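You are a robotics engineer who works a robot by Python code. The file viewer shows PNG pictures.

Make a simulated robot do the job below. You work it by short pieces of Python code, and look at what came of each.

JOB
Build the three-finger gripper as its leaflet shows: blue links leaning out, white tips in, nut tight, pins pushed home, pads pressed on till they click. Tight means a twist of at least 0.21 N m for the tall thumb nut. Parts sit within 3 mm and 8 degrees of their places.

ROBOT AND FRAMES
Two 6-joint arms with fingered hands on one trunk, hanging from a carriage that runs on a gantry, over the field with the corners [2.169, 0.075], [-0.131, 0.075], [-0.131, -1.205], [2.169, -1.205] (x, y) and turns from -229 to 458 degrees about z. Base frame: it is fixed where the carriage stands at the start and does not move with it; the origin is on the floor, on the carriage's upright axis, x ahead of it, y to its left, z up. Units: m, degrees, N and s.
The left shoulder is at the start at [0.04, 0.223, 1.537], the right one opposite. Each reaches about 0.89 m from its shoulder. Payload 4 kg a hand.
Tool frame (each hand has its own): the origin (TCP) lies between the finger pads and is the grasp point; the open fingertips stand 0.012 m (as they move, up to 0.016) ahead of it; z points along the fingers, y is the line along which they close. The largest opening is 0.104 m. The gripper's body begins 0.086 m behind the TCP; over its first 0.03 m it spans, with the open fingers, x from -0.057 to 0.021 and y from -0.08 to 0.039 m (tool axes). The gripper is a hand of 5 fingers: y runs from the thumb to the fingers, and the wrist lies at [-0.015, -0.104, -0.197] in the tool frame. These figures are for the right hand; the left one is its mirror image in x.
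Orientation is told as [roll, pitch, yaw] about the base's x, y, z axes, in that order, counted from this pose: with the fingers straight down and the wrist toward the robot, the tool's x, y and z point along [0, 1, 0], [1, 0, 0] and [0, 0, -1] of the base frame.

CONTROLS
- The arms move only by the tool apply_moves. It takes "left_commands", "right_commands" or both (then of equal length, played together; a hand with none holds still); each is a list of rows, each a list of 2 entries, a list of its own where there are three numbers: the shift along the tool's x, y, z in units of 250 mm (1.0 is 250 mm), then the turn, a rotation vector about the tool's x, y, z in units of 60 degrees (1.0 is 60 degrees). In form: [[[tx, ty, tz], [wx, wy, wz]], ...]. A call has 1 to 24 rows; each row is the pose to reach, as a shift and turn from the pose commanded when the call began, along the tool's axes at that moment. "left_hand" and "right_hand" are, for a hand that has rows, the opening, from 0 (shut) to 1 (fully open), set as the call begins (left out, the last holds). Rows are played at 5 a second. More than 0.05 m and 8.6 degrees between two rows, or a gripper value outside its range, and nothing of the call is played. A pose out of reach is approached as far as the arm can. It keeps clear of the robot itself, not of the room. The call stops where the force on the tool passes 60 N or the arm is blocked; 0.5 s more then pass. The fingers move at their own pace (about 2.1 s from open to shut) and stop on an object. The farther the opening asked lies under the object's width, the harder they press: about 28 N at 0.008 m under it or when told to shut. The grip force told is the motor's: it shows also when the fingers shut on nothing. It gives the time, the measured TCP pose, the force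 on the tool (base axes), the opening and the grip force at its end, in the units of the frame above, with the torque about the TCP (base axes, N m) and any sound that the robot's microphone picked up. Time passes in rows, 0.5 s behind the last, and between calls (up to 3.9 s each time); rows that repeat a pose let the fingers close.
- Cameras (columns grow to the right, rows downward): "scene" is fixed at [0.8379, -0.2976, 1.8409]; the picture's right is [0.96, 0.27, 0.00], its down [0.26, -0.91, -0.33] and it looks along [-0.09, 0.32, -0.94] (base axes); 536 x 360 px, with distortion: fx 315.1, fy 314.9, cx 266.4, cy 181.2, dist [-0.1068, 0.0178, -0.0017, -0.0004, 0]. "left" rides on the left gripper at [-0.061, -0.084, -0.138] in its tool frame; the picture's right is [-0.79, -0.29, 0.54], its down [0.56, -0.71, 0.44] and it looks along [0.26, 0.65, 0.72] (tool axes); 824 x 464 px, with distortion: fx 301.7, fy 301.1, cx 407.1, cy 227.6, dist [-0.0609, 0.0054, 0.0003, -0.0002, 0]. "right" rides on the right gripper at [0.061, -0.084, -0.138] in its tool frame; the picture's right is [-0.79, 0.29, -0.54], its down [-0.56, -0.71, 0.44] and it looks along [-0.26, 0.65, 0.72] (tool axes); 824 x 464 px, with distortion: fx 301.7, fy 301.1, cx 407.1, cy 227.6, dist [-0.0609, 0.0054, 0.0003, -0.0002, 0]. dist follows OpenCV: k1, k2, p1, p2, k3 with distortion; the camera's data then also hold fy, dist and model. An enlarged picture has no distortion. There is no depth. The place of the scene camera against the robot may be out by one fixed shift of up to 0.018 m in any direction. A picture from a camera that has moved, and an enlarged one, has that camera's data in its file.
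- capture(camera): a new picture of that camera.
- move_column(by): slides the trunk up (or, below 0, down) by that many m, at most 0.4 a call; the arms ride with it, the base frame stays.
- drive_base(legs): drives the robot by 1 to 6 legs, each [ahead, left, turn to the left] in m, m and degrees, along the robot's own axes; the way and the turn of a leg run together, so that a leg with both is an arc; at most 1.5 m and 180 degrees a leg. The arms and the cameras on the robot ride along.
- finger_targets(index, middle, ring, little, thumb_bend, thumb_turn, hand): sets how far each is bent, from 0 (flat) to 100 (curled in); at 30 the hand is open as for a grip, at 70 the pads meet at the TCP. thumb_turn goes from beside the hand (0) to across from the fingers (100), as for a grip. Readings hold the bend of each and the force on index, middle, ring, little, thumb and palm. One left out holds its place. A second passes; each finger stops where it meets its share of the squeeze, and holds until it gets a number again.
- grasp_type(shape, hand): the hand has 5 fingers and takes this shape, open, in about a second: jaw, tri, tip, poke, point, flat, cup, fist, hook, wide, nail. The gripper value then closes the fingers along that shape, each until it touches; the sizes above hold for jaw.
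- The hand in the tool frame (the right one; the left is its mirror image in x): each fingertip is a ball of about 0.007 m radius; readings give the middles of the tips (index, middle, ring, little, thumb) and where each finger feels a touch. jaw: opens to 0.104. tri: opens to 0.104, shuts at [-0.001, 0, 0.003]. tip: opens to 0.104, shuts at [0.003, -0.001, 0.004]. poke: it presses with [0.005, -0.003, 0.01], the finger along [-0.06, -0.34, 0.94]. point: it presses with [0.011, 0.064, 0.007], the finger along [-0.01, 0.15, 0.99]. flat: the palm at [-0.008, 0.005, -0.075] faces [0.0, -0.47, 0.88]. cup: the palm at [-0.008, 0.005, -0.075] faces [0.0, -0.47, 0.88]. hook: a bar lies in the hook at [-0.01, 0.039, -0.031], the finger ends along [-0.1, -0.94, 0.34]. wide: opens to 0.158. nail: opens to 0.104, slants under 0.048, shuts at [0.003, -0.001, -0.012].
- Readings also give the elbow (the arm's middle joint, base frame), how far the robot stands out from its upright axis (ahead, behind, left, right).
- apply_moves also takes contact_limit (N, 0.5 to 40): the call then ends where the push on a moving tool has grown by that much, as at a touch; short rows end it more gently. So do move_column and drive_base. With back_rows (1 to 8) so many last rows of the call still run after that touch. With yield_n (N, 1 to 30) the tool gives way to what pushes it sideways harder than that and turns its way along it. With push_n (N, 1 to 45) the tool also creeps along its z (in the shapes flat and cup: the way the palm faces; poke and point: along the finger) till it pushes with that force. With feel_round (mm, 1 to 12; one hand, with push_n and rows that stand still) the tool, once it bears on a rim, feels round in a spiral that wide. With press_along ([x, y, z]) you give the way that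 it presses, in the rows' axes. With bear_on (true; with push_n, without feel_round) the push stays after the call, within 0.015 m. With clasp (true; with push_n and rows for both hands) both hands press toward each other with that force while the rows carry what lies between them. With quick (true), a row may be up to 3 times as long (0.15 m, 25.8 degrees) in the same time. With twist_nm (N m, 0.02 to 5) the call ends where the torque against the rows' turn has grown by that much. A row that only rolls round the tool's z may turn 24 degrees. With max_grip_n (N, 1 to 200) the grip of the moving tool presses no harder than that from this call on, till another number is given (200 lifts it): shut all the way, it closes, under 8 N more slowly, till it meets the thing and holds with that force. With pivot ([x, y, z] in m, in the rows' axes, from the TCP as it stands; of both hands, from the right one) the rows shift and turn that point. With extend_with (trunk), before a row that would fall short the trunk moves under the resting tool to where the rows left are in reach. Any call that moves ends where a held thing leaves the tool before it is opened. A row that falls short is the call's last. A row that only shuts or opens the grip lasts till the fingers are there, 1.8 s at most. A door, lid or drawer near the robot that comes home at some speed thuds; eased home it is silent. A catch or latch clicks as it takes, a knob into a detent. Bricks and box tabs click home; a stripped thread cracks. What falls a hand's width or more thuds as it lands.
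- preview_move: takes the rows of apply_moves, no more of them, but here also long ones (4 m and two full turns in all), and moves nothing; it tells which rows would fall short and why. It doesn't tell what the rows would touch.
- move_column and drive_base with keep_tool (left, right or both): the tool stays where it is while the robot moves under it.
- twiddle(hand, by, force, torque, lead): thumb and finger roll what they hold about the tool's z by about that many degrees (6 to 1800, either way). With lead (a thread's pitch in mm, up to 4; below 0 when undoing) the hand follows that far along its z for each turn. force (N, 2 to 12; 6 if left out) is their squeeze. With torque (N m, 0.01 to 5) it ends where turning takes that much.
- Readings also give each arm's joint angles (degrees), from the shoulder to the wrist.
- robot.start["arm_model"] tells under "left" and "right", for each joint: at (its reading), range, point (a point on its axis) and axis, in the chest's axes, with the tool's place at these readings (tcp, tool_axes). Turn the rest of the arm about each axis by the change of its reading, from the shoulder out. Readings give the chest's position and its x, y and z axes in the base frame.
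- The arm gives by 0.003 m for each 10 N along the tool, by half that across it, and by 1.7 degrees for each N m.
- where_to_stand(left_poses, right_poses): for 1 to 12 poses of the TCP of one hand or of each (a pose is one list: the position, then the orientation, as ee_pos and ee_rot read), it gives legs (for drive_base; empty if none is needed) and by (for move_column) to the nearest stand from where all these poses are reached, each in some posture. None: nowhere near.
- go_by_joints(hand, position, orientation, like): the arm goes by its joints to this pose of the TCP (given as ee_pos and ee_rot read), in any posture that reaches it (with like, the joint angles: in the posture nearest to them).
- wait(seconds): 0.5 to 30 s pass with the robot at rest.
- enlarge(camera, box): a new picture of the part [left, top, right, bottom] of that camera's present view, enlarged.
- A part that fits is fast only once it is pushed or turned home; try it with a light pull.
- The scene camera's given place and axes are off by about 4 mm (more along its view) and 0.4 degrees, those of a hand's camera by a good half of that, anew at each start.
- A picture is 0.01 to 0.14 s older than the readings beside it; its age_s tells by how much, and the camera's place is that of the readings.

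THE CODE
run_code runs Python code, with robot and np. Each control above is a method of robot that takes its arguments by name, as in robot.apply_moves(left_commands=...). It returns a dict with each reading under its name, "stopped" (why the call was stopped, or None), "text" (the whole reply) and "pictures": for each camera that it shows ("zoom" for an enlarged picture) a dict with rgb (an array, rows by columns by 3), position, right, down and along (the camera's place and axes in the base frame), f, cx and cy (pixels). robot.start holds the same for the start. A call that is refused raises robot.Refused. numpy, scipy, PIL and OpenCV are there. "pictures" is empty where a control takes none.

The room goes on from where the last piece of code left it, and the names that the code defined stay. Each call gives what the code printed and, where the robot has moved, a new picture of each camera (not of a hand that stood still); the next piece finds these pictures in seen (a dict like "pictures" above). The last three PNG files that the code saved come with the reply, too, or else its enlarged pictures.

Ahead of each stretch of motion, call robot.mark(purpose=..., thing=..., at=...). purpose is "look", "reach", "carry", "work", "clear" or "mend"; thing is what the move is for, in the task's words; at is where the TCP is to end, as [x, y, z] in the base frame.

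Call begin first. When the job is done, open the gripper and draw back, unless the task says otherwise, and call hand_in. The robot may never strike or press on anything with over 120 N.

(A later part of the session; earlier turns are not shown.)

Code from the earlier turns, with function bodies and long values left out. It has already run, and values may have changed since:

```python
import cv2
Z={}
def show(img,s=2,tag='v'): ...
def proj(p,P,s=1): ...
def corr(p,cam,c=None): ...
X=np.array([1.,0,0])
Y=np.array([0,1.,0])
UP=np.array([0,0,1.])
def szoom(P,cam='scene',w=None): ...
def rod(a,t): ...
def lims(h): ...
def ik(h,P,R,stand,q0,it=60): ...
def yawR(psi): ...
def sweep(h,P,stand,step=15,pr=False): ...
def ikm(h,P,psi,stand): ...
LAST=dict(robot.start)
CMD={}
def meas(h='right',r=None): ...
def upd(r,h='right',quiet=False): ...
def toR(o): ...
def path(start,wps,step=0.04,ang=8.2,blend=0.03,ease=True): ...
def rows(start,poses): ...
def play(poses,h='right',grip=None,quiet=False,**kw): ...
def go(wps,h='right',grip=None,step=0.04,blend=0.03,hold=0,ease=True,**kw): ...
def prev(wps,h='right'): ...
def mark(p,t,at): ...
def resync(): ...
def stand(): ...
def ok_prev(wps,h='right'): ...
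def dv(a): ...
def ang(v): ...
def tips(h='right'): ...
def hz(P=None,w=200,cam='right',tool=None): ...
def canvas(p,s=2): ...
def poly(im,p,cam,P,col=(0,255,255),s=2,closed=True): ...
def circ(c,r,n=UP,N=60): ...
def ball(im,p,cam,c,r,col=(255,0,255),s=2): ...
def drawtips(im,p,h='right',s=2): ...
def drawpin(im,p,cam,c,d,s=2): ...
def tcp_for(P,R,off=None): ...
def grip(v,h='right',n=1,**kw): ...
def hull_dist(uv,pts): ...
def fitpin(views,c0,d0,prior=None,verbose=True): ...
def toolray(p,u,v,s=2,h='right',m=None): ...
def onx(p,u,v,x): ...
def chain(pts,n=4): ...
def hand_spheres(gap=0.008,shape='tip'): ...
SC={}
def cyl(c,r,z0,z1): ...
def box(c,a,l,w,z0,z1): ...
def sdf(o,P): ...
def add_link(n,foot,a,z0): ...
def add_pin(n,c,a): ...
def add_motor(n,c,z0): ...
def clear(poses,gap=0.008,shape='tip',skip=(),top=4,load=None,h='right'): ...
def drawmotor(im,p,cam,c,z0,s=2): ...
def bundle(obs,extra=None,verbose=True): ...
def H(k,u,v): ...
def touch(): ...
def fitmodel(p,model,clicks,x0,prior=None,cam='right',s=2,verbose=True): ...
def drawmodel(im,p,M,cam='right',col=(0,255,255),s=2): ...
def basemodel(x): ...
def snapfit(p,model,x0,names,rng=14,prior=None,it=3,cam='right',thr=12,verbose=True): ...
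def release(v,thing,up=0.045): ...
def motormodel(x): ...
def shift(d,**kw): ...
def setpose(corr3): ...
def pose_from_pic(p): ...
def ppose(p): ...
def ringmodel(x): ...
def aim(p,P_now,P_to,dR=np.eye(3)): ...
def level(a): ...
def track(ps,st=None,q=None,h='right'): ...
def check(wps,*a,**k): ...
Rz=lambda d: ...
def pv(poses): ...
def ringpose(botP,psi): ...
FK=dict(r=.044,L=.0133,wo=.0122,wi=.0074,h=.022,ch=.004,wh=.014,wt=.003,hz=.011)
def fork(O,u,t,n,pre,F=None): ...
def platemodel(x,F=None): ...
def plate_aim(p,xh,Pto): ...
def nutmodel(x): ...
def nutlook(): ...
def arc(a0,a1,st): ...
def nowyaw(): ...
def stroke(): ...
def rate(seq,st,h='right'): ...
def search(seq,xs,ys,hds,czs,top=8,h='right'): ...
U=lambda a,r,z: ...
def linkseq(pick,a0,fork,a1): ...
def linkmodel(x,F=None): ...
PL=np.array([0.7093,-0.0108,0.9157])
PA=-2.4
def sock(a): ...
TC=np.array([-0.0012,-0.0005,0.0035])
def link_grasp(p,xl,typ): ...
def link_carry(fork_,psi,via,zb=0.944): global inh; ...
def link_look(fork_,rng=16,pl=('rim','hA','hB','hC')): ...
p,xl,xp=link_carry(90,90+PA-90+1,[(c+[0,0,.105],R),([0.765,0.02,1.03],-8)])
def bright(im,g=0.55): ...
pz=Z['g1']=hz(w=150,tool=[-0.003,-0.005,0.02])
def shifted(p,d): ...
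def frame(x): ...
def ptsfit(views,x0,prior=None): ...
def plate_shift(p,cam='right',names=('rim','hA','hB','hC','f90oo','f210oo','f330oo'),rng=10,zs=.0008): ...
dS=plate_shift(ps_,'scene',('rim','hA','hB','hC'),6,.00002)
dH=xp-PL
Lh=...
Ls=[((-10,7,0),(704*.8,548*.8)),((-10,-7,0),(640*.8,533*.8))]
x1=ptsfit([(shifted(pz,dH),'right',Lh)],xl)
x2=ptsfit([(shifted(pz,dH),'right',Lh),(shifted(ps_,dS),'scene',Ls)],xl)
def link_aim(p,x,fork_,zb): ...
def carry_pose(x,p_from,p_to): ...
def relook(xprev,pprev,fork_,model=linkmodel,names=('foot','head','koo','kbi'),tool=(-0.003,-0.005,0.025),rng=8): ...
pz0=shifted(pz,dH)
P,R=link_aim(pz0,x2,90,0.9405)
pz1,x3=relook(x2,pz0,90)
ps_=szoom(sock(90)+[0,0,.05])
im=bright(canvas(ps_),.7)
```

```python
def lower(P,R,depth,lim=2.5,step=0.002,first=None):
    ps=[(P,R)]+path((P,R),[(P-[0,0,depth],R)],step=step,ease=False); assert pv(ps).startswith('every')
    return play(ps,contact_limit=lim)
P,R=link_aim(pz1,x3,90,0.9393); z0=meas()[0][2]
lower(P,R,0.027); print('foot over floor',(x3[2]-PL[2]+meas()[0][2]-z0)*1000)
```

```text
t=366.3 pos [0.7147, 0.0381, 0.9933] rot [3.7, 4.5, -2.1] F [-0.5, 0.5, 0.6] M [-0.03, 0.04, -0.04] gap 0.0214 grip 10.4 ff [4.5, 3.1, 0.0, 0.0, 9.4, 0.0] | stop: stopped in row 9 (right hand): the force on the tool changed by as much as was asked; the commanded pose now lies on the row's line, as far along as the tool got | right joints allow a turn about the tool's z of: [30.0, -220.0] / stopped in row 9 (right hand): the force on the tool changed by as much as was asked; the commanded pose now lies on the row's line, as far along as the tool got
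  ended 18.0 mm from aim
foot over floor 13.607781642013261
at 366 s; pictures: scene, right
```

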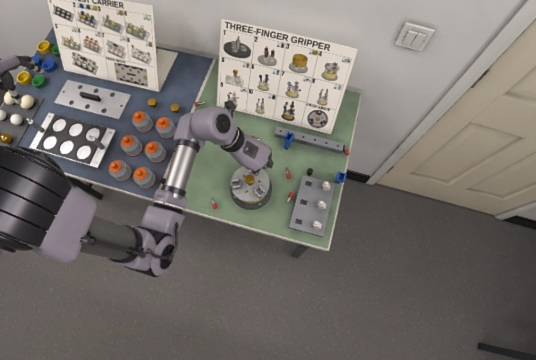

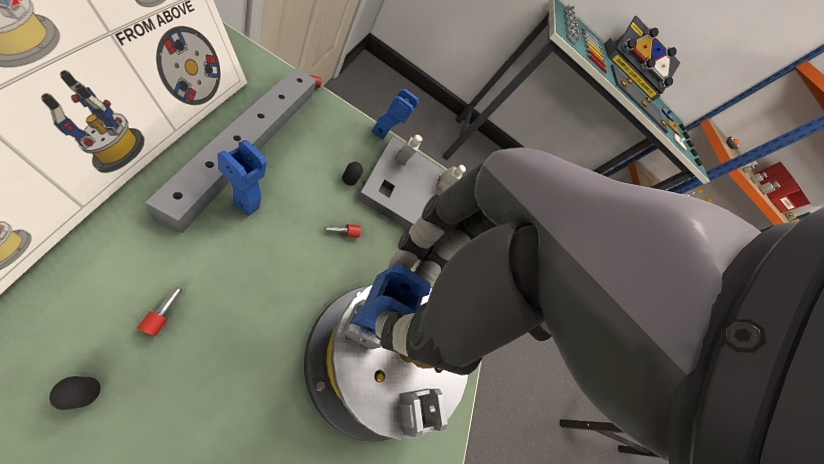

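```python
pz2,x4=relook(x3,pz1,90)
show(bright(hz(P=sock(90)+0.012*UP+0.01*dv(90),w=137)['rgb']))
ps_=szoom(sock(90)+[0,0,.05]); im=bright(canvas(ps_),.7); show(im[330:560,420:700],3)
```

```text
fit [ 0.7098 -0.0102  0.9136] rms 1.6 sd(mm|mrad) [0.02 0.04 0.08]
fit [ 0.7116  0.0315  0.9293  1.5247 -0.0004 -0.0086] rms 0.84 sd(mm|mrad) [0.07 0.13 0.13 2.41 1.13 2.19]
pred [ 0.5544  0.113  13.7246] [87.7562 -0.0901 -0.361 ] 
fit  [ 0.5639  0.316  13.6176] [87.3582 -0.0212 -0.4952]
at 366 s; pictures: v67.png, v68.png, v69.png
```

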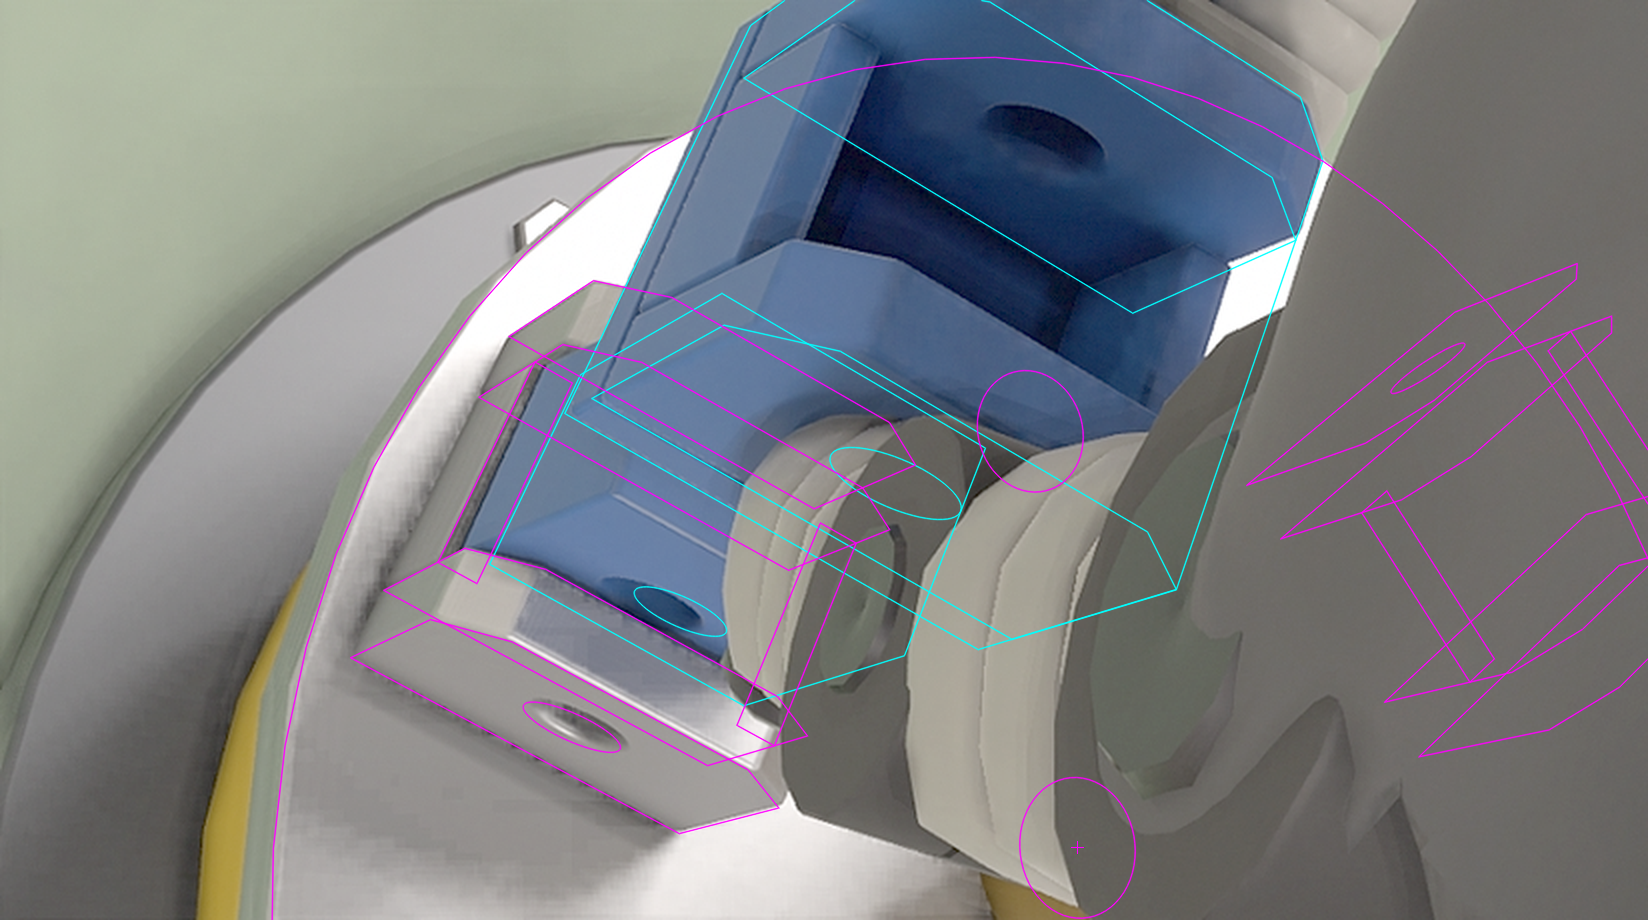

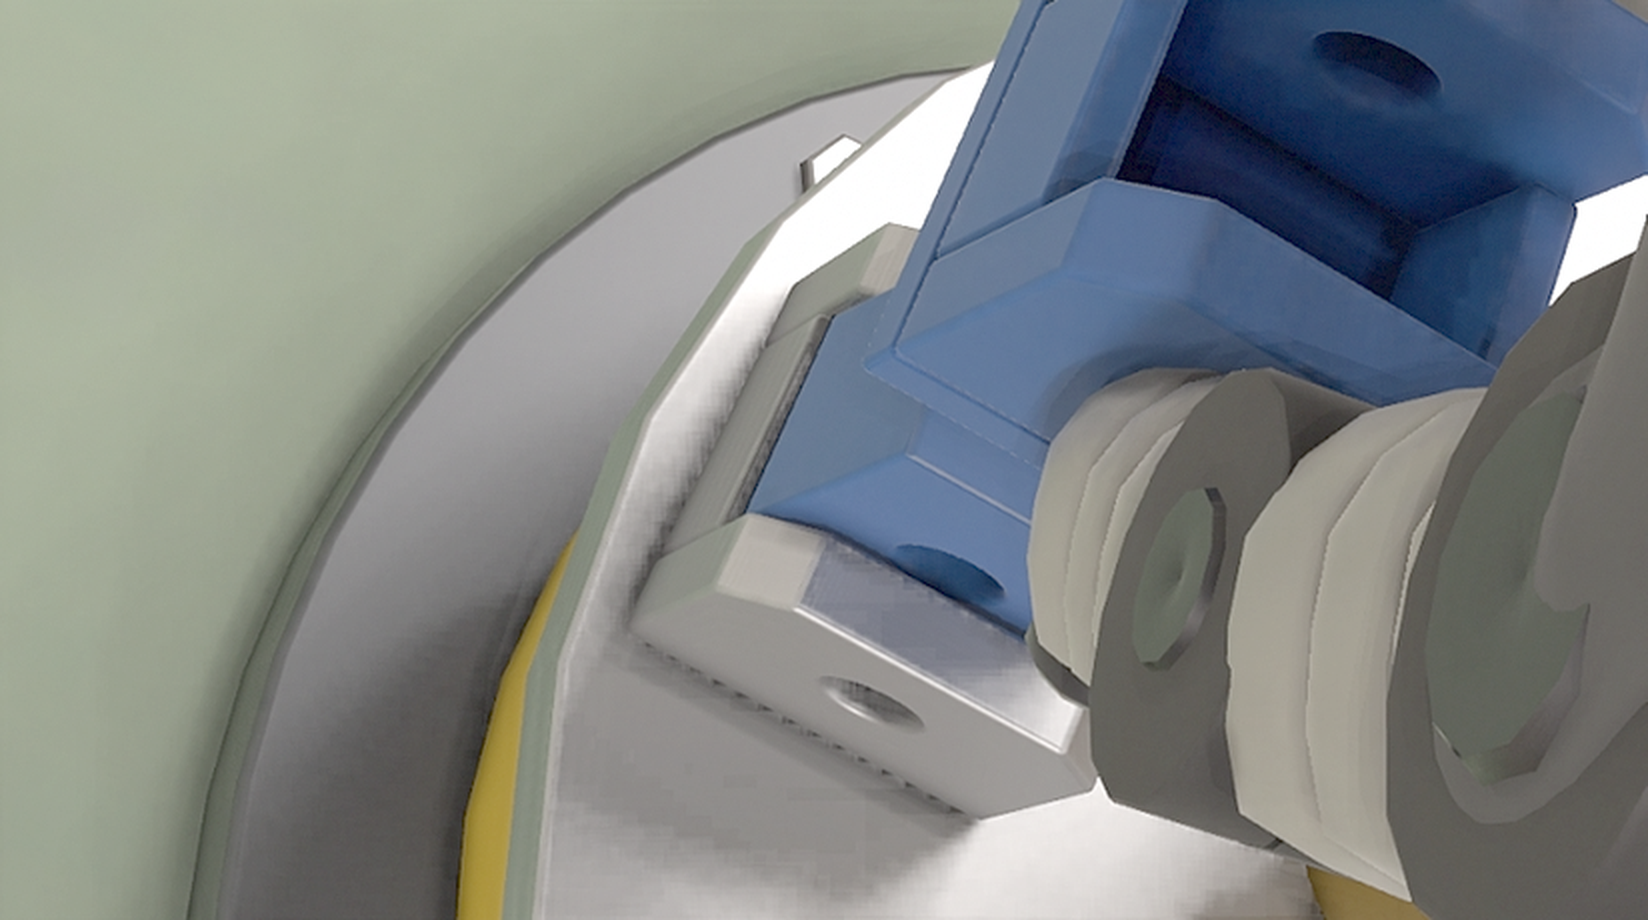

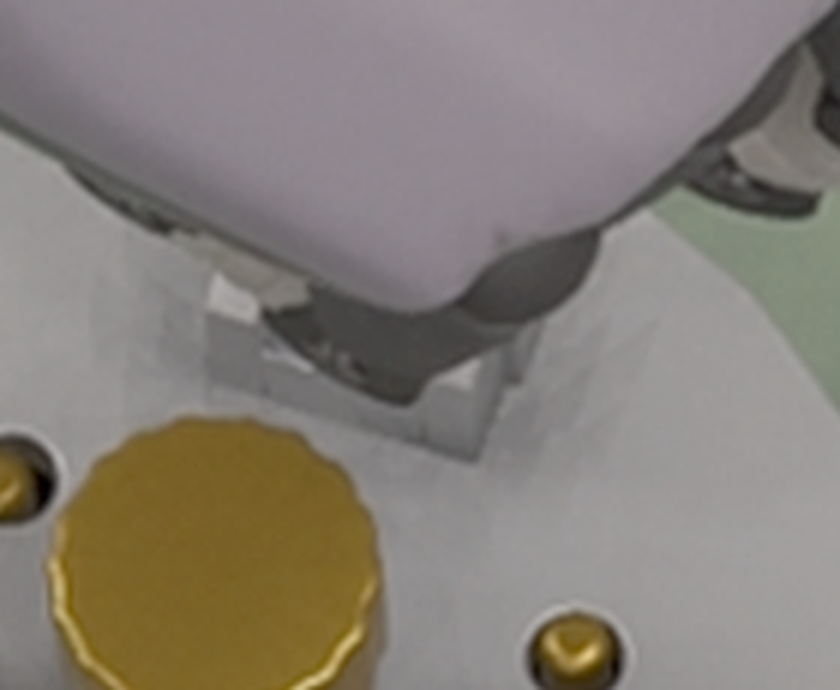

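```python
pq=hz(P=sock(90)+0.012*UP+0.01*dv(90),w=137); pq['position']=pz2['position']
Lh=[((10,-7,25),(907,457)),((21.2,-12.3,48),(865,367)),((21.2,-12.3,52),(893,349)),((21.2,-12.3,69.6),(1072,280)),((21.2,-7.4,69.6),(1107,177)),((16.8,-7.4,74),(1220,200)),((16.8,-12.3,74),(1190,297)),((8,7.4,63),(1377,68)),((0,-7,11),(950,575)),((10,7,0),(832,316))]
x5=ptsfit([(pq,'right',Lh)],x4,prior=lambda x:[(x[2]-PL[2]-.0125)/.0005,((x[:3]-sock(90))@dv(PA))/.0003]); print((x5[:3]-sock(90))*1000,np.degrees(x5[3:]))
P,R=link_aim(pq,x5,90,x5[2]+0.0015)
print((P-CMD['right'][0])*1000)
mark('mend','blue link',P-[0,0,.014])
go([(CMD['right'][0]+[0,0,.0015],CMD['right'][1]),(P,R)],step=0.002,blend=0,ease=False,grip=0.0,max_grip_n=18,hold=1)
pz3,x6=relook(x5,pq,90,rng=10)
```

```text
fit [ 0.7111  0.0339  0.9286  1.5486  0.0198 -0.0582] rms 1.39 sd(mm|mrad) [0.16 0.15 0.46 6.8  2.36 2.25]
[ 0.0875  2.7063 12.9359] [88.7278  1.1336 -3.3349]
[-1.2111  1.034   1.1831]
t=367.3 pos [0.7136, 0.041, 0.9924] rot [0.2, 3.4, -3.8] F [-1.1, 0.3, -0.4] M [0.01, 0.01, 0.0] gap 0.0219 grip 12.6 ff [5.9, 4.9, 0.0, 0.0, 12.2, 0.0] | stop: None | right joints allow a turn about the tool's z of: [30.0, -210.0]
fit [ 0.7089 -0.0117  0.9159] rms 1.69 sd(mm|mrad) [0.02 0.04 0.09]
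fit [ 0.7111  0.0317  0.93    1.52   -0.0041  0.0185] rms 1.08 sd(mm|mrad) [0.08 0.06 0.14 2.07 1.25 0.85]
pred [ 0.0359  0.7705 13.7812] [87.3467  0.2156  0.3225] 
fit  [ 0.0361  0.5323 14.3081] [87.0894 -0.2344  1.0576]
at 367 s; pictures: scene, right, v70.png
```

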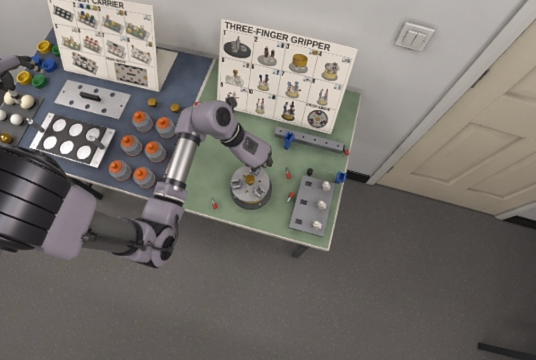

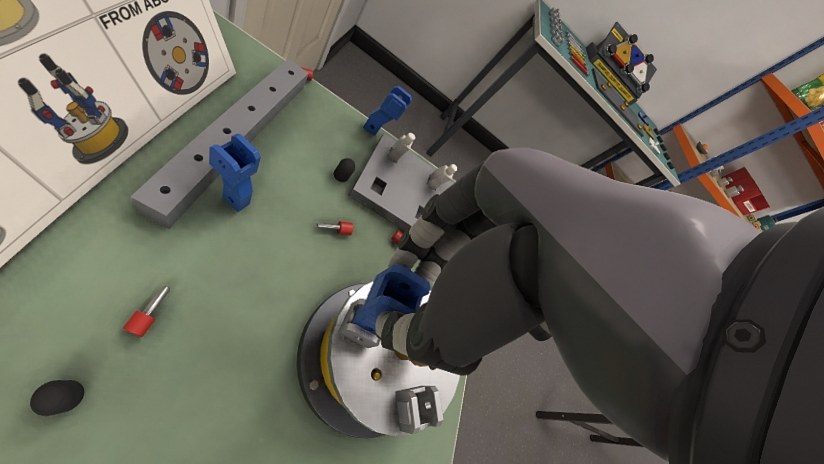

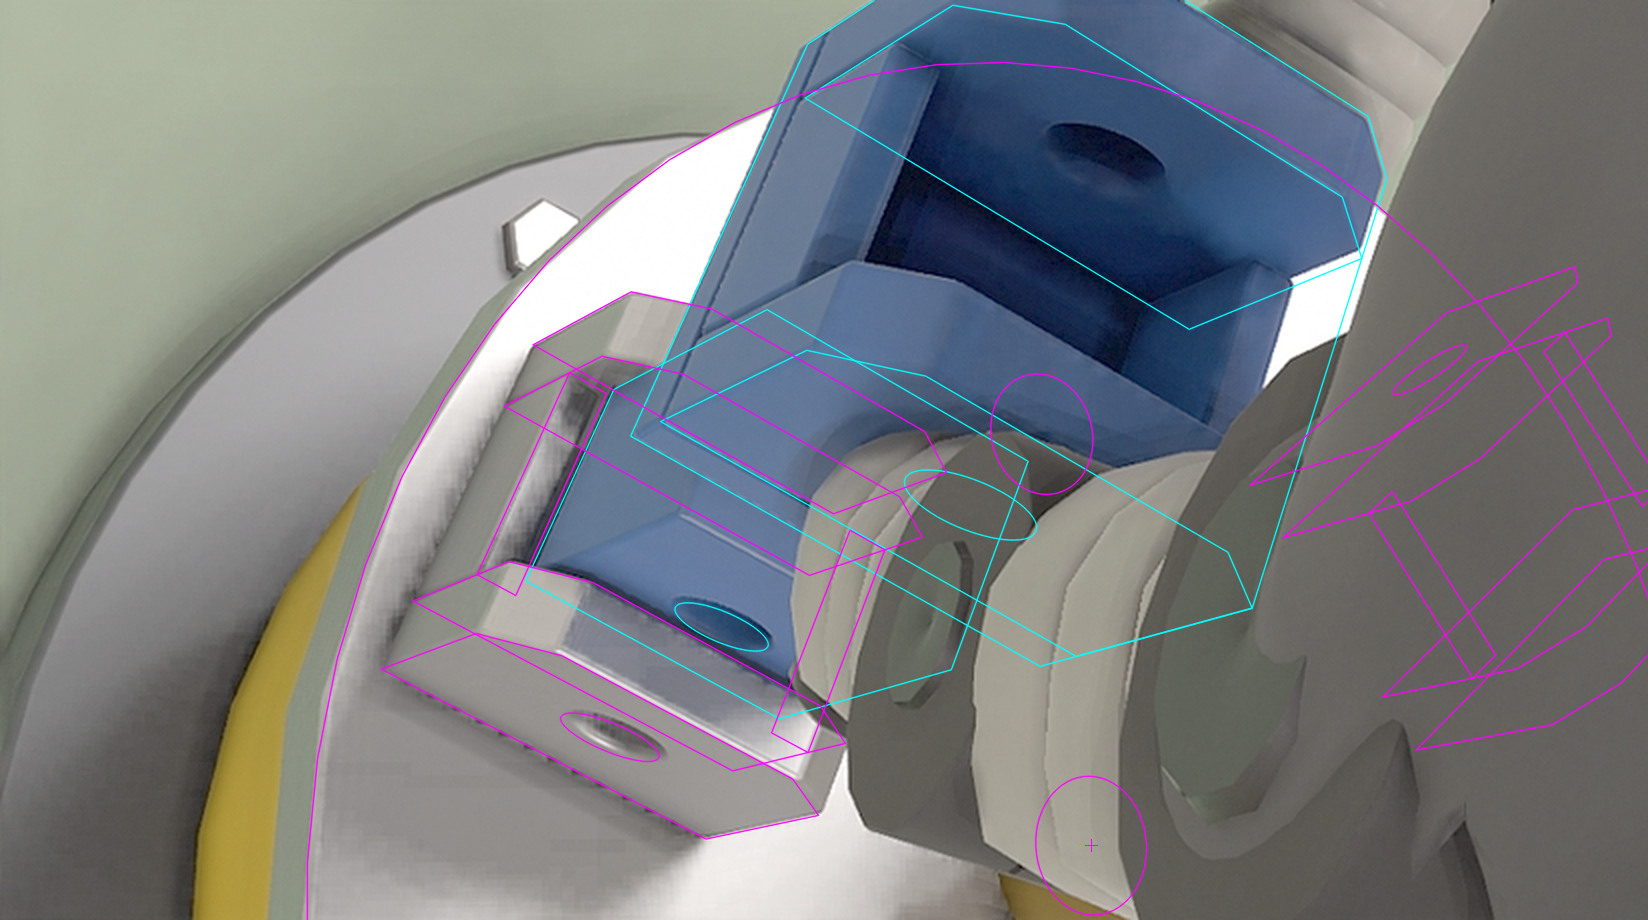

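```python
c,R=CMD['right']; P=c-0.0008*dv(90+PA); z0=meas()[0][2]
mark('carry','blue link',P-[0,0,.014])
ps=[(P,R)]*2+[(P-[0,0,d],R) for d in (.001,.002,.003,.004,.0055,.007,.009,.011,.0125,.014,.015,.016,.017,.018)]
play(ps,contact_limit=2.5); print('foot over floor',(x6[2]-PL[2]+meas()[0][2]-z0)*1000)
show(bright(hz(P=sock(90)+0.02*UP,w=150)['rgb']),1.4)
```

```text
t=370.5 pos [0.7133, 0.0406, 0.9806] rot [0.3, 3.5, -3.7] F [-0.4, 0.8, 1.5] M [-0.01, 0.04, 0.01] gap 0.0202 grip 14.9 ff [7.1, 5.4, 0.0, 0.0, 14.8, 0.0] | stop: stopped in row 14 (right hand): the force on the tool changed by as much as was asked; the commanded pose now lies on the row's line, as far along as the tool got | right joints allow a turn about the tool's z of: [30.0, -210.0] / stopped in row 14 (right hand): the force on the tool changed by as much as was asked; the commanded pose now lies on the row's line, as far along as the tool got
  ended 4.7 mm from aim
foot over floor 2.5081207910633285
at 371 s; pictures: scene, right, v71.png
```

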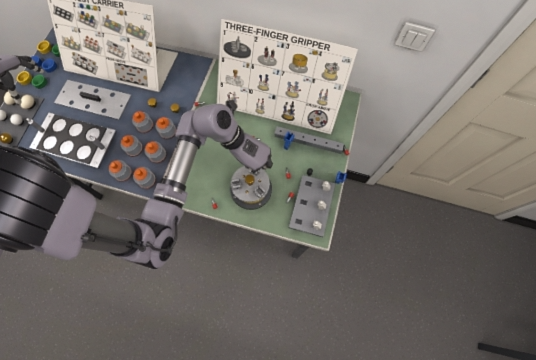

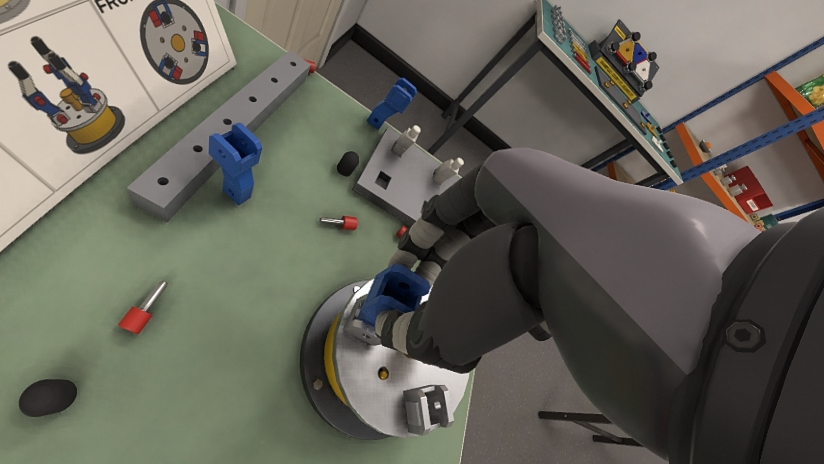

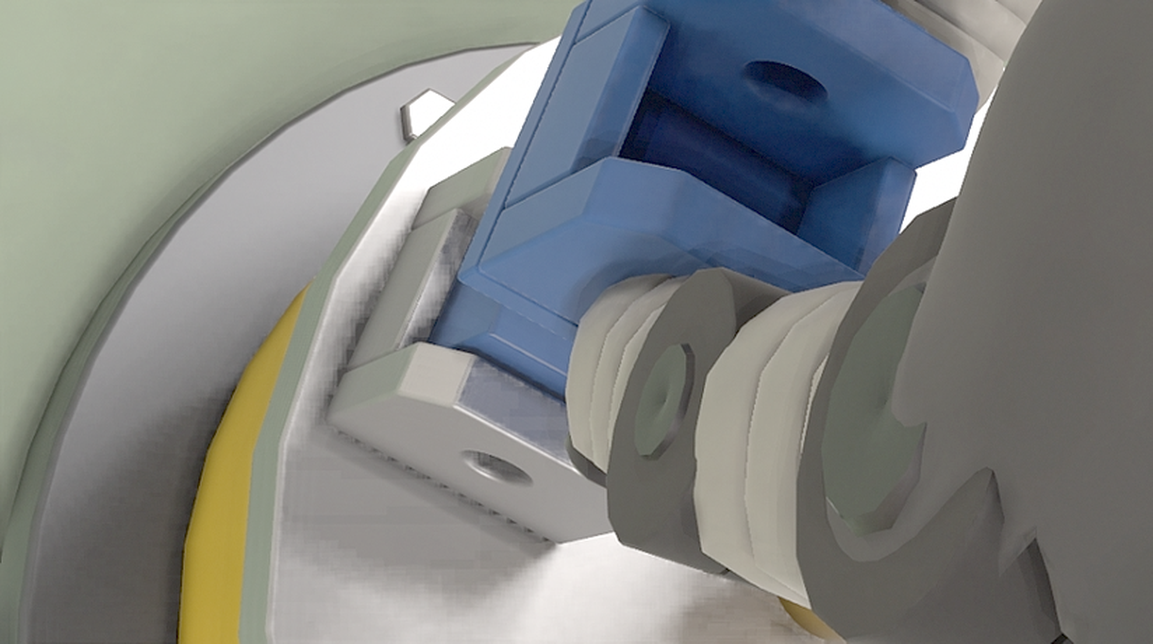

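```python
add_link('k90',sock(90),90+PA,.916)
ph=Z['l2_h']; x=snapfit(ph,lambda x:linkmodel([x[0],x[1],.85,x[2]]),[0.7845,0.169,np.radians(74)],['head','koo','kbi','foot'],rng=20,it=4)
im=canvas(ph); drawmodel(im,ph,linkmodel([x[0],x[1],.85,x[2]])); show(im,.5); XL2=x.copy(); print(np.degrees(x[2]))
def link_target(x,typ):
    a=np.degrees(x[2]); hc_=np.r_[x[:2],0.85+0.0615]+.008*dv(a)+.0006*dv(a-90); psi=a-90 if typ=='A' else a+90
    return tcp_for(hc_,psi,TC),psi
t,psi=link_target(x,'A'); c,R=CMD['right']
w=[(c+[0,0,.04],R),(t+[-0.01,-0.03,.08],psi),(t+[0,0,.05],psi),(t+[0,0,.028],psi)]
check(w+[(t,psi)],gap=.04,shape='tri',skip=('table',),blend=0.02)
```

```text
fit [0.7843 0.1693 1.2985] rms 0.78 sd(mm|mrad) [0.02 0.03 1.39]
74.40043501991859
ik ok min|j5| 75 maxstep 14 end [ 32   9  34 -30 -75 111]
8 rows; link2:6(index@7), k90:6(thumb@0), holder:30(thumb@8), plate:32(f0@0) ; every row is in reach
at 371 s; pictures: scene, v72.png
```

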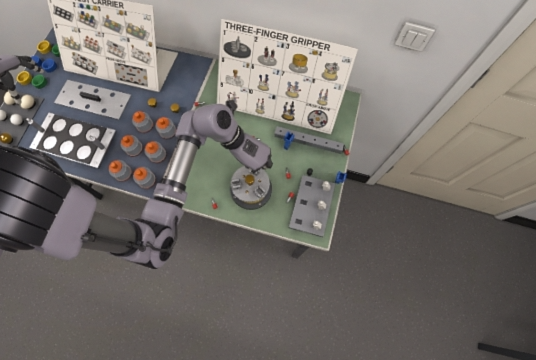

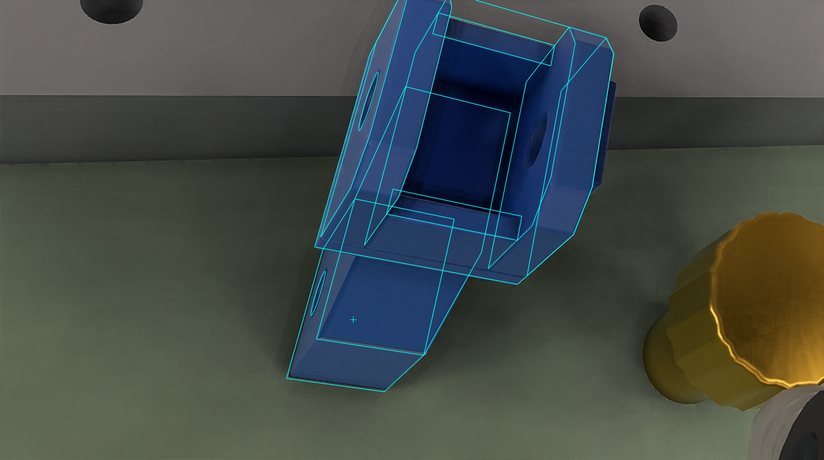

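```python
FK['wh']=0.011
release(0.38,'blue link')
pw=hz(w=300,tool=[0,-0.01,0.05]); dH=plate_shift(pw); pz=shifted(hz(w=170,tool=[-0.003,-0.005,0.02]),dH); pb=dict(pz); pb['rgb']=bright(pz['rgb'])
x=snapfit(pb,linkmodel,[*sock(90),np.radians(90+PA),0,0],['head','koo','kbi','khole'],rng=24,it=4,thr=6,prior=lambda x:list((x[:2]-sock(90)[:2])/.0002)+[(x[3]-np.radians(90+PA))/.01])
print((x[:3]-sock(90))*1000,np.degrees(x[3:])); im=canvas(pb); drawmodel(im,pz,linkmodel(x)); show(im,.7)
mark('reach','blue link',t); go(w,blend=0.02,step=0.035,hold=1)
def link_onstand(x0):
    p=hz(w=240,tool=[0,0,0.05]); x=snapfit(p,lambda x:linkmodel([x[0],x[1],.85,x[2]]),x0,['head','koo','kbi','foot'],rng=14)
    im=canvas(p); drawmodel(im,p,linkmodel([x[0],x[1],.85,x[2]])); show(im,.7); return p,x
p,xl2=link_onstand(XL2)
```

```text
t=371.9 pos [0.7134, 0.0404, 0.9801] rot [0.3, 3.5, -3.7] F [-0.2, 0.0, 0.0] M [-0.02, 0.02, 0.02] gap 0.039 grip 0.0 ff [0.1, 0.0, 0.0, 0.1, 0.1, 0.0] | stop: None | right joints allow a turn about the tool's z of: [30.0, -210.0]
fit [ 0.7101 -0.0111  0.9149] rms 1.59 sd(mm|mrad) [0.03 0.04 0.08]
fit [ 0.7116  0.0321  0.9162  1.5326 -0.0094 -0.0117] rms 0.9 sd(mm|mrad) [0.09 0.18 0.13 1.77 1.4  3.29]
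[0.5005 0.9098 0.4978] [87.8103 -0.5405 -0.6713]
t=374.0 pos [0.7869, 0.1775, 0.9444] rot [-0.3, 0.3, -15.6] F [-0.5, 0.3, -0.7] M [0.02, 0.01, 0.0] gap 0.0392 grip 0.2 ff [0.0, 0.0, 0.1, 0.0, 0.1, 0.0] | stop: None | right joints allow a turn about the tool's z of: [20.0, -160.0]
fit [0.7836 0.1687 1.2265] rms 1.62 sd(mm|mrad) [0.05 0.05 2.64]
at 374 s; pictures: scene, right, v73.png, v74.png
```

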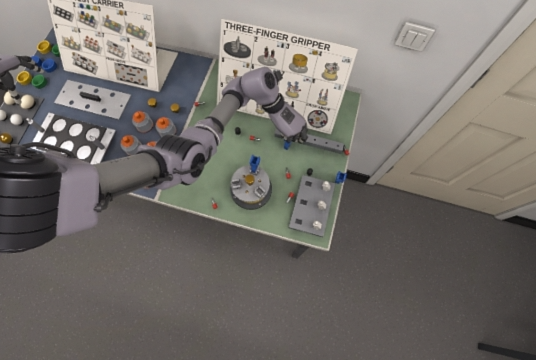

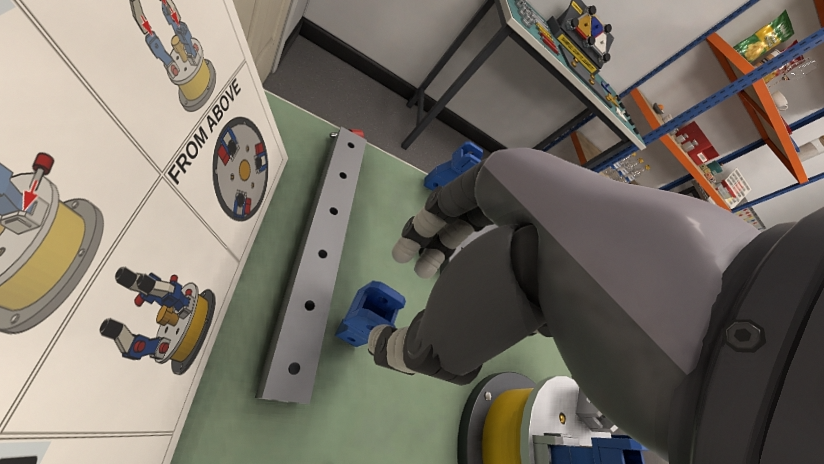

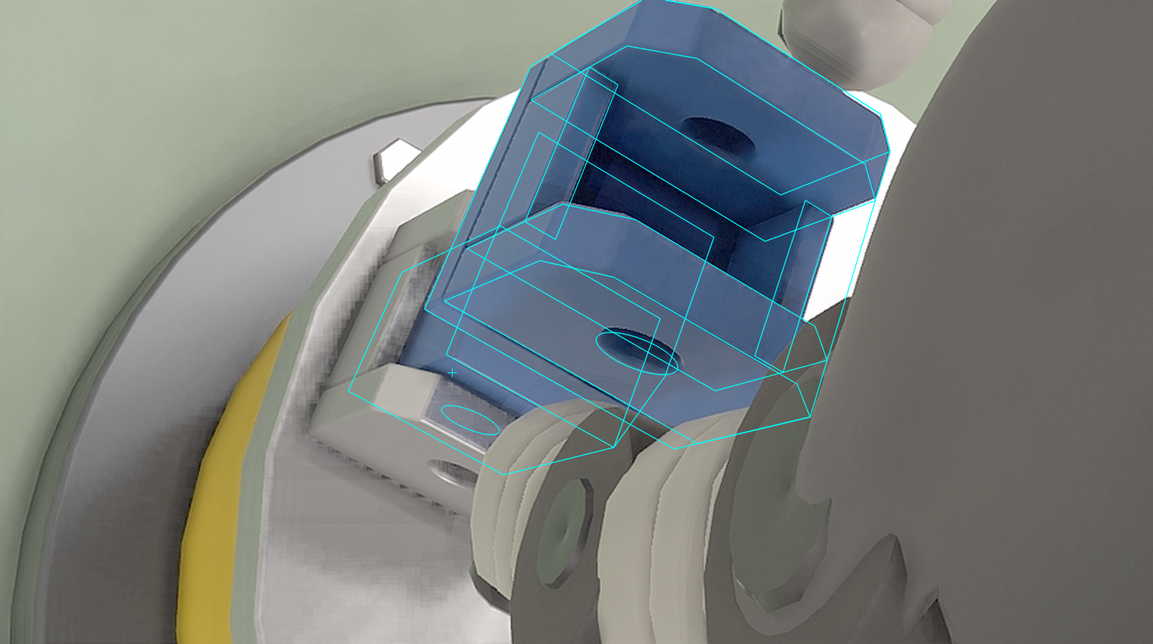

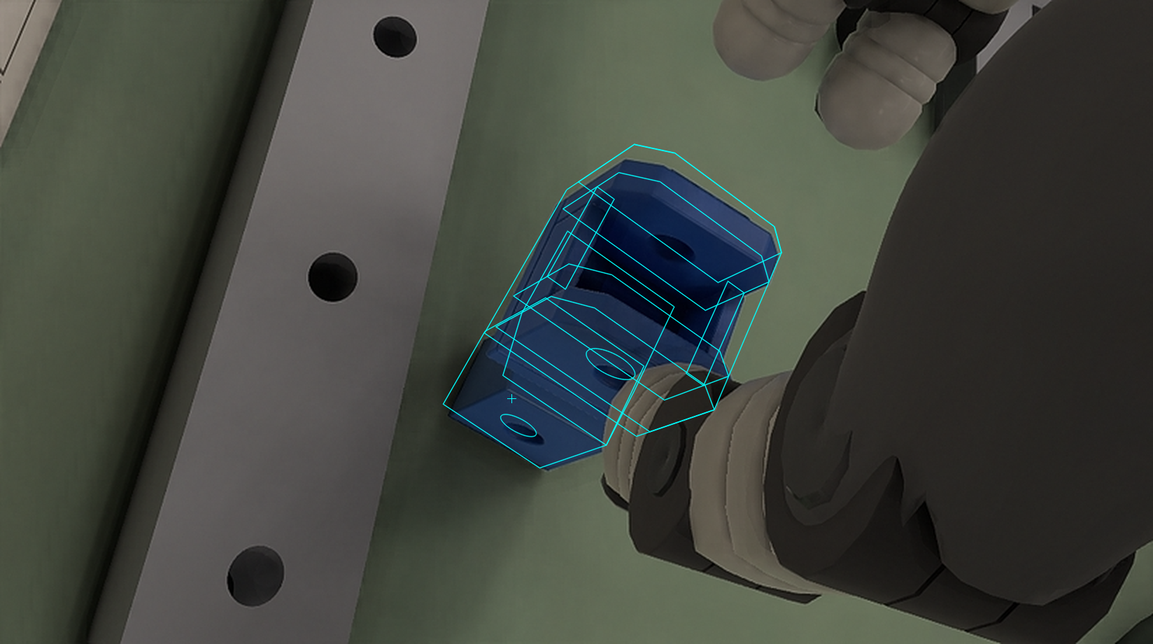

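```python
from scipy.optimize import minimize
def bluemask(rgb):
    f=rgb.astype(np.float32)+4; return (f[...,2]>1.3*f[...,0])&(f[...,2]>1.12*f[...,1])
def thumbmask(p,gap):
    m=ppose(p); im=np.zeros(p['rgb'].shape[:2],np.uint8); q=corr(p,'right')
    for s_ in hand_spheres(gap)['thumb']:
        c=m[0]+m[1]@s_[:3]
        cv2.fillConvexPoly(im,np.round(proj(q,circ(c,s_[3]*1.18,c-q['position'],24))).astype(np.int32),1)
    return im>0
def linkparts(x):
    M=linkmodel(x); b,F=frame(x); Pt=lambda *a: b+F@np.array(a)
    low=np.array([Pt(.008+a,bb,c) for a in (-.0132,.0132) for bb in (-.0123,.0123) for c in (.048,.063)])
    boss=np.array([Pt(.008+a,bb,c) for a in (-.007,.007) for bb in (.012,.0143) for c in (.056,.070)])
    return [M['foot'],M['slant'],low,np.vstack([M['koo'],M['koi']]),np.vstack([M['kbi'],M['kbo']]),boss]
def silfit(p,parts,x0,scale,mask,ignore=None,prior=None,cam='right',roi=60):
    q=corr(p,cam); Hh,W=mask.shape; x0=np.array(x0,float); scale=np.array(scale,float)
    def rend(x):
        im=np.zeros((Hh,W),np.uint8)
        for P_ in parts(x): cv2.fillConvexPoly(im,np.round(cv2.convexHull(proj(q,P_).astype(np.float32))[:,0]*16).astype(np.int32),255,cv2.LINE_AA,4)
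        return im
    near=cv2.dilate(rend(x0),np.ones((2*roi+1,2*roi+1),np.uint8))>0
    Wt=near.astype(np.float32); Mk=mask.astype(np.float32)
    if ignore is not None: Wt[ignore&~mask]=0
    def cost(y):
        x=x0+y*scale; c=float((np.abs(rend(x).astype(np.float32)/255-Mk)*Wt).sum())
        return c+(60*float(np.sum(np.square(prior(x)))) if prior else 0)
    best=None; y=np.zeros(len(x0))
    for sz in (2.,.8,.4):
        s_=minimize(cost,y,method='Nelder-Mead',options=dict(initial_simplex=np.vstack([y,y+sz*np.eye(len(y))]),xatol=.02,fatol=2,maxfev=700)); y=s_.x
    print('sil',np.round(x0+y*scale,4),round(s_.fun)); return x0+y*scale
def link_onstand(x0,p=None):
    p=p or hz(w=240,tool=[0,0,0.05]); f=lambda x:[x[0],x[1],.85,x[2]]
    x=silfit(p,lambda x:linkparts(f(x)),x0,[.001,.001,.02],bluemask(p['rgb']),thumbmask(p,LAST['right_finger_gap']),prior=lambda x:[(x[2]-x0[2])/.02])
    pb=dict(p); pb['rgb']=bright(p['rgb'])
    x=snapfit(pb,lambda x:linkmodel(f(x)),x,['head','koo','kbi','foot','khole','lhole'],rng=5,it=2,thr=6)
    im=canvas(pb); drawmodel(im,p,linkmodel(f(x))); show(im,.7); return p,x
p,xl2=link_onstand(XL2,p)
```

```text
sil [0.7823 0.1682 1.3137] 711
fit [0.7826 0.1681 1.3209] rms 1.28 sd(mm|mrad) [0.02 0.02 1.64]
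at 374 s; pictures: v75.png
```

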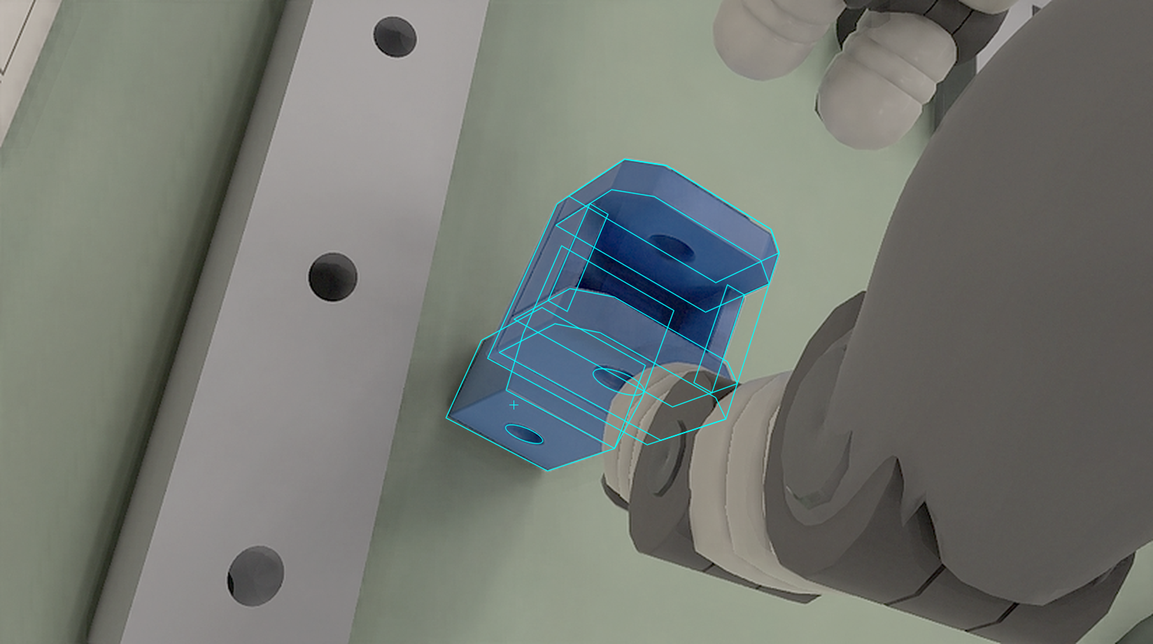

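```python
def link_fit_hand(x0,fork_,tool=(-0.003,-0.005,0.02),zs=.001):
    pw=hz(w=300,tool=[0,-0.01,0.05]); dH=plate_shift(pw)
    pz=shifted(hz(w=175,tool=list(tool)),dH); x0=x0(pz) if callable(x0) else x0
    mk=bluemask(pz['rgb']); ig=thumbmask(pz,LAST['right_finger_gap'])
    x=silfit(pz,linkparts,x0,[.001,.001,.0005,.02,.02,.02],mk,ig,prior=lambda x:[(x[2]-x0[2])/zs,(x[3]-x0[3])/.03])
    pb=dict(pz); pb['rgb']=bright(pz['rgb']); x1=x.copy()
    x=snapfit(pb,linkmodel,x,['foot','head','koo','kbi','koi','lhole'],rng=7,it=2,thr=6,prior=lambda x:[(x[2]-x0[2])/(zs/4)])
    im=canvas(pb); drawmodel(im,pz,linkmodel(x)); drawmodel(im,pz,platemodel([*PL,np.radians(PA)]),col=(255,0,255)); show(im,1)
    for v in (x1,x): d=(v[:3]-sock(fork_))*1000; print('out %.2f tang %.2f up %.2f'%(d@dv(fork_+PA),d@dv(fork_+PA-90),d[2]),np.degrees(v[3:]))
    return pz,x
def link_pick(p,x,typ,fork_,psi,via,zb=0.946):
    P,R=link_grasp(p,x,typ)
    mark('reach','blue link',P); go([(P+[0,0,.018],R),(P,R)],step=0.012,blend=0.004)
    pp=hz(w=240,tool=[0,0,0.03]); m=ppose(pp)
    hc_=np.r_[x[:2],0.9115]; inh=m[1].T@(np.r_[x[:2],.85]-(P+ppose(p)[0]-Pcmd0))
    t=np.r_[sock(fork_)[:2],zb]-yawR(psi)@inh
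    w=[(P+[0,0,.105],R)]+via+[(t+[0,0,0.014],psi),(t,psi)]
    check(w,gap=.022,shape='tri',load=[[*(inh*f),r_] for f,r_ in ((0,.017),(.5,.012),(.83,.012))],skip=('table',),blend=0.025)
    mark('carry','blue link',t-[0,0,zb-.916])
    grip(0.0,n=3,max_grip_n=18); print(touch())
    go(w,step=0.035,blend=0.025,hold=1)
    return link_fit_hand(lambda pz:np.r_[ppose(pz)[0]+ppose(pz)[1]@(inh-[0,0,.001]),np.radians(fork_+PA),0,0],fork_)
Pcmd0=CMD['right'][0].copy(); del SC['link2']
pz,x=link_pick(p,xl2,'A',210,117.6,[([0.70,0.15,1.03],20),([0.635,0.07,1.03],75),([0.645,-0.005,1.028],112)])
```

```text
t=375.3 pos [0.7875, 0.176, 0.9154] rot [0.2, -0.4, -14.3] F [0.6, -0.7, 0.3] M [-0.02, 0.0, -0.01] gap 0.0392 grip 0.0 ff [0.0, 0.1, 0.0, 0.1, 0.0, 0.0] | stop: None | right joints allow a turn about the tool's z of: [10.0, -150.0]
ik ok min|j5| 42 maxstep 11 end [-40  44 126  35 -42  -4]
20 rows; plate:7(load@20), holder:10(load@0), nutf:18(load@20), ring:37(load@20) ; every row is in reach
t=377.0 pos [0.7875, 0.176, 0.9151] rot [0.2, -0.4, -14.3] F [-0.7, 0.1, 2.3] M [0.01, 0.04, -0.01] gap 0.018 grip 18.1 ff [9.2, 8.2, 0.1, 0.0, 18.6, 0.1] | stop: None | right joints allow a turn about the tool's z of: [10.0, -150.0]
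['right_touch: [[0.0073, 0.0108, 0.0041], [-0.0083, 0.0107, 0.0044], -, -, [0.0005, -0.0151, 0.0032]]']
t=381.9 pos [0.6638, -0.0351, 1.0117] rot [0.2, 0.0, 117.9] F [0.1, 0.1, -0.6] M [-0.02, 0.0, -0.04] gap 0.018 grip 18.0 ff [9.5, 7.3, 0.0, 0.1, 18.2, 0.0] | stop: None | right joints allow a turn about the tool's z of: [150.0, -100.0]
fit [ 0.7098 -0.0107  0.9157] rms 1.87 sd(mm|mrad) [0.02 0.04 0.08]
sil [ 0.6722 -0.0316  0.9487  3.6523  0.0115 -0.0761] 981
fit [ 0.6722 -0.0317  0.9488  3.6495  0.0094 -0.076 ] rms 0.8 sd(mm|mrad) [0.04 0.07 0.16 1.88 0.71 0.94]
out 0.53 tang -1.24 up 32.97 [209.2595   0.6583  -4.3591]
out 0.53 tang -1.30 up 33.10 [209.102    0.538   -4.3516]
at 382 s; pictures: scene, right, v76.png
```

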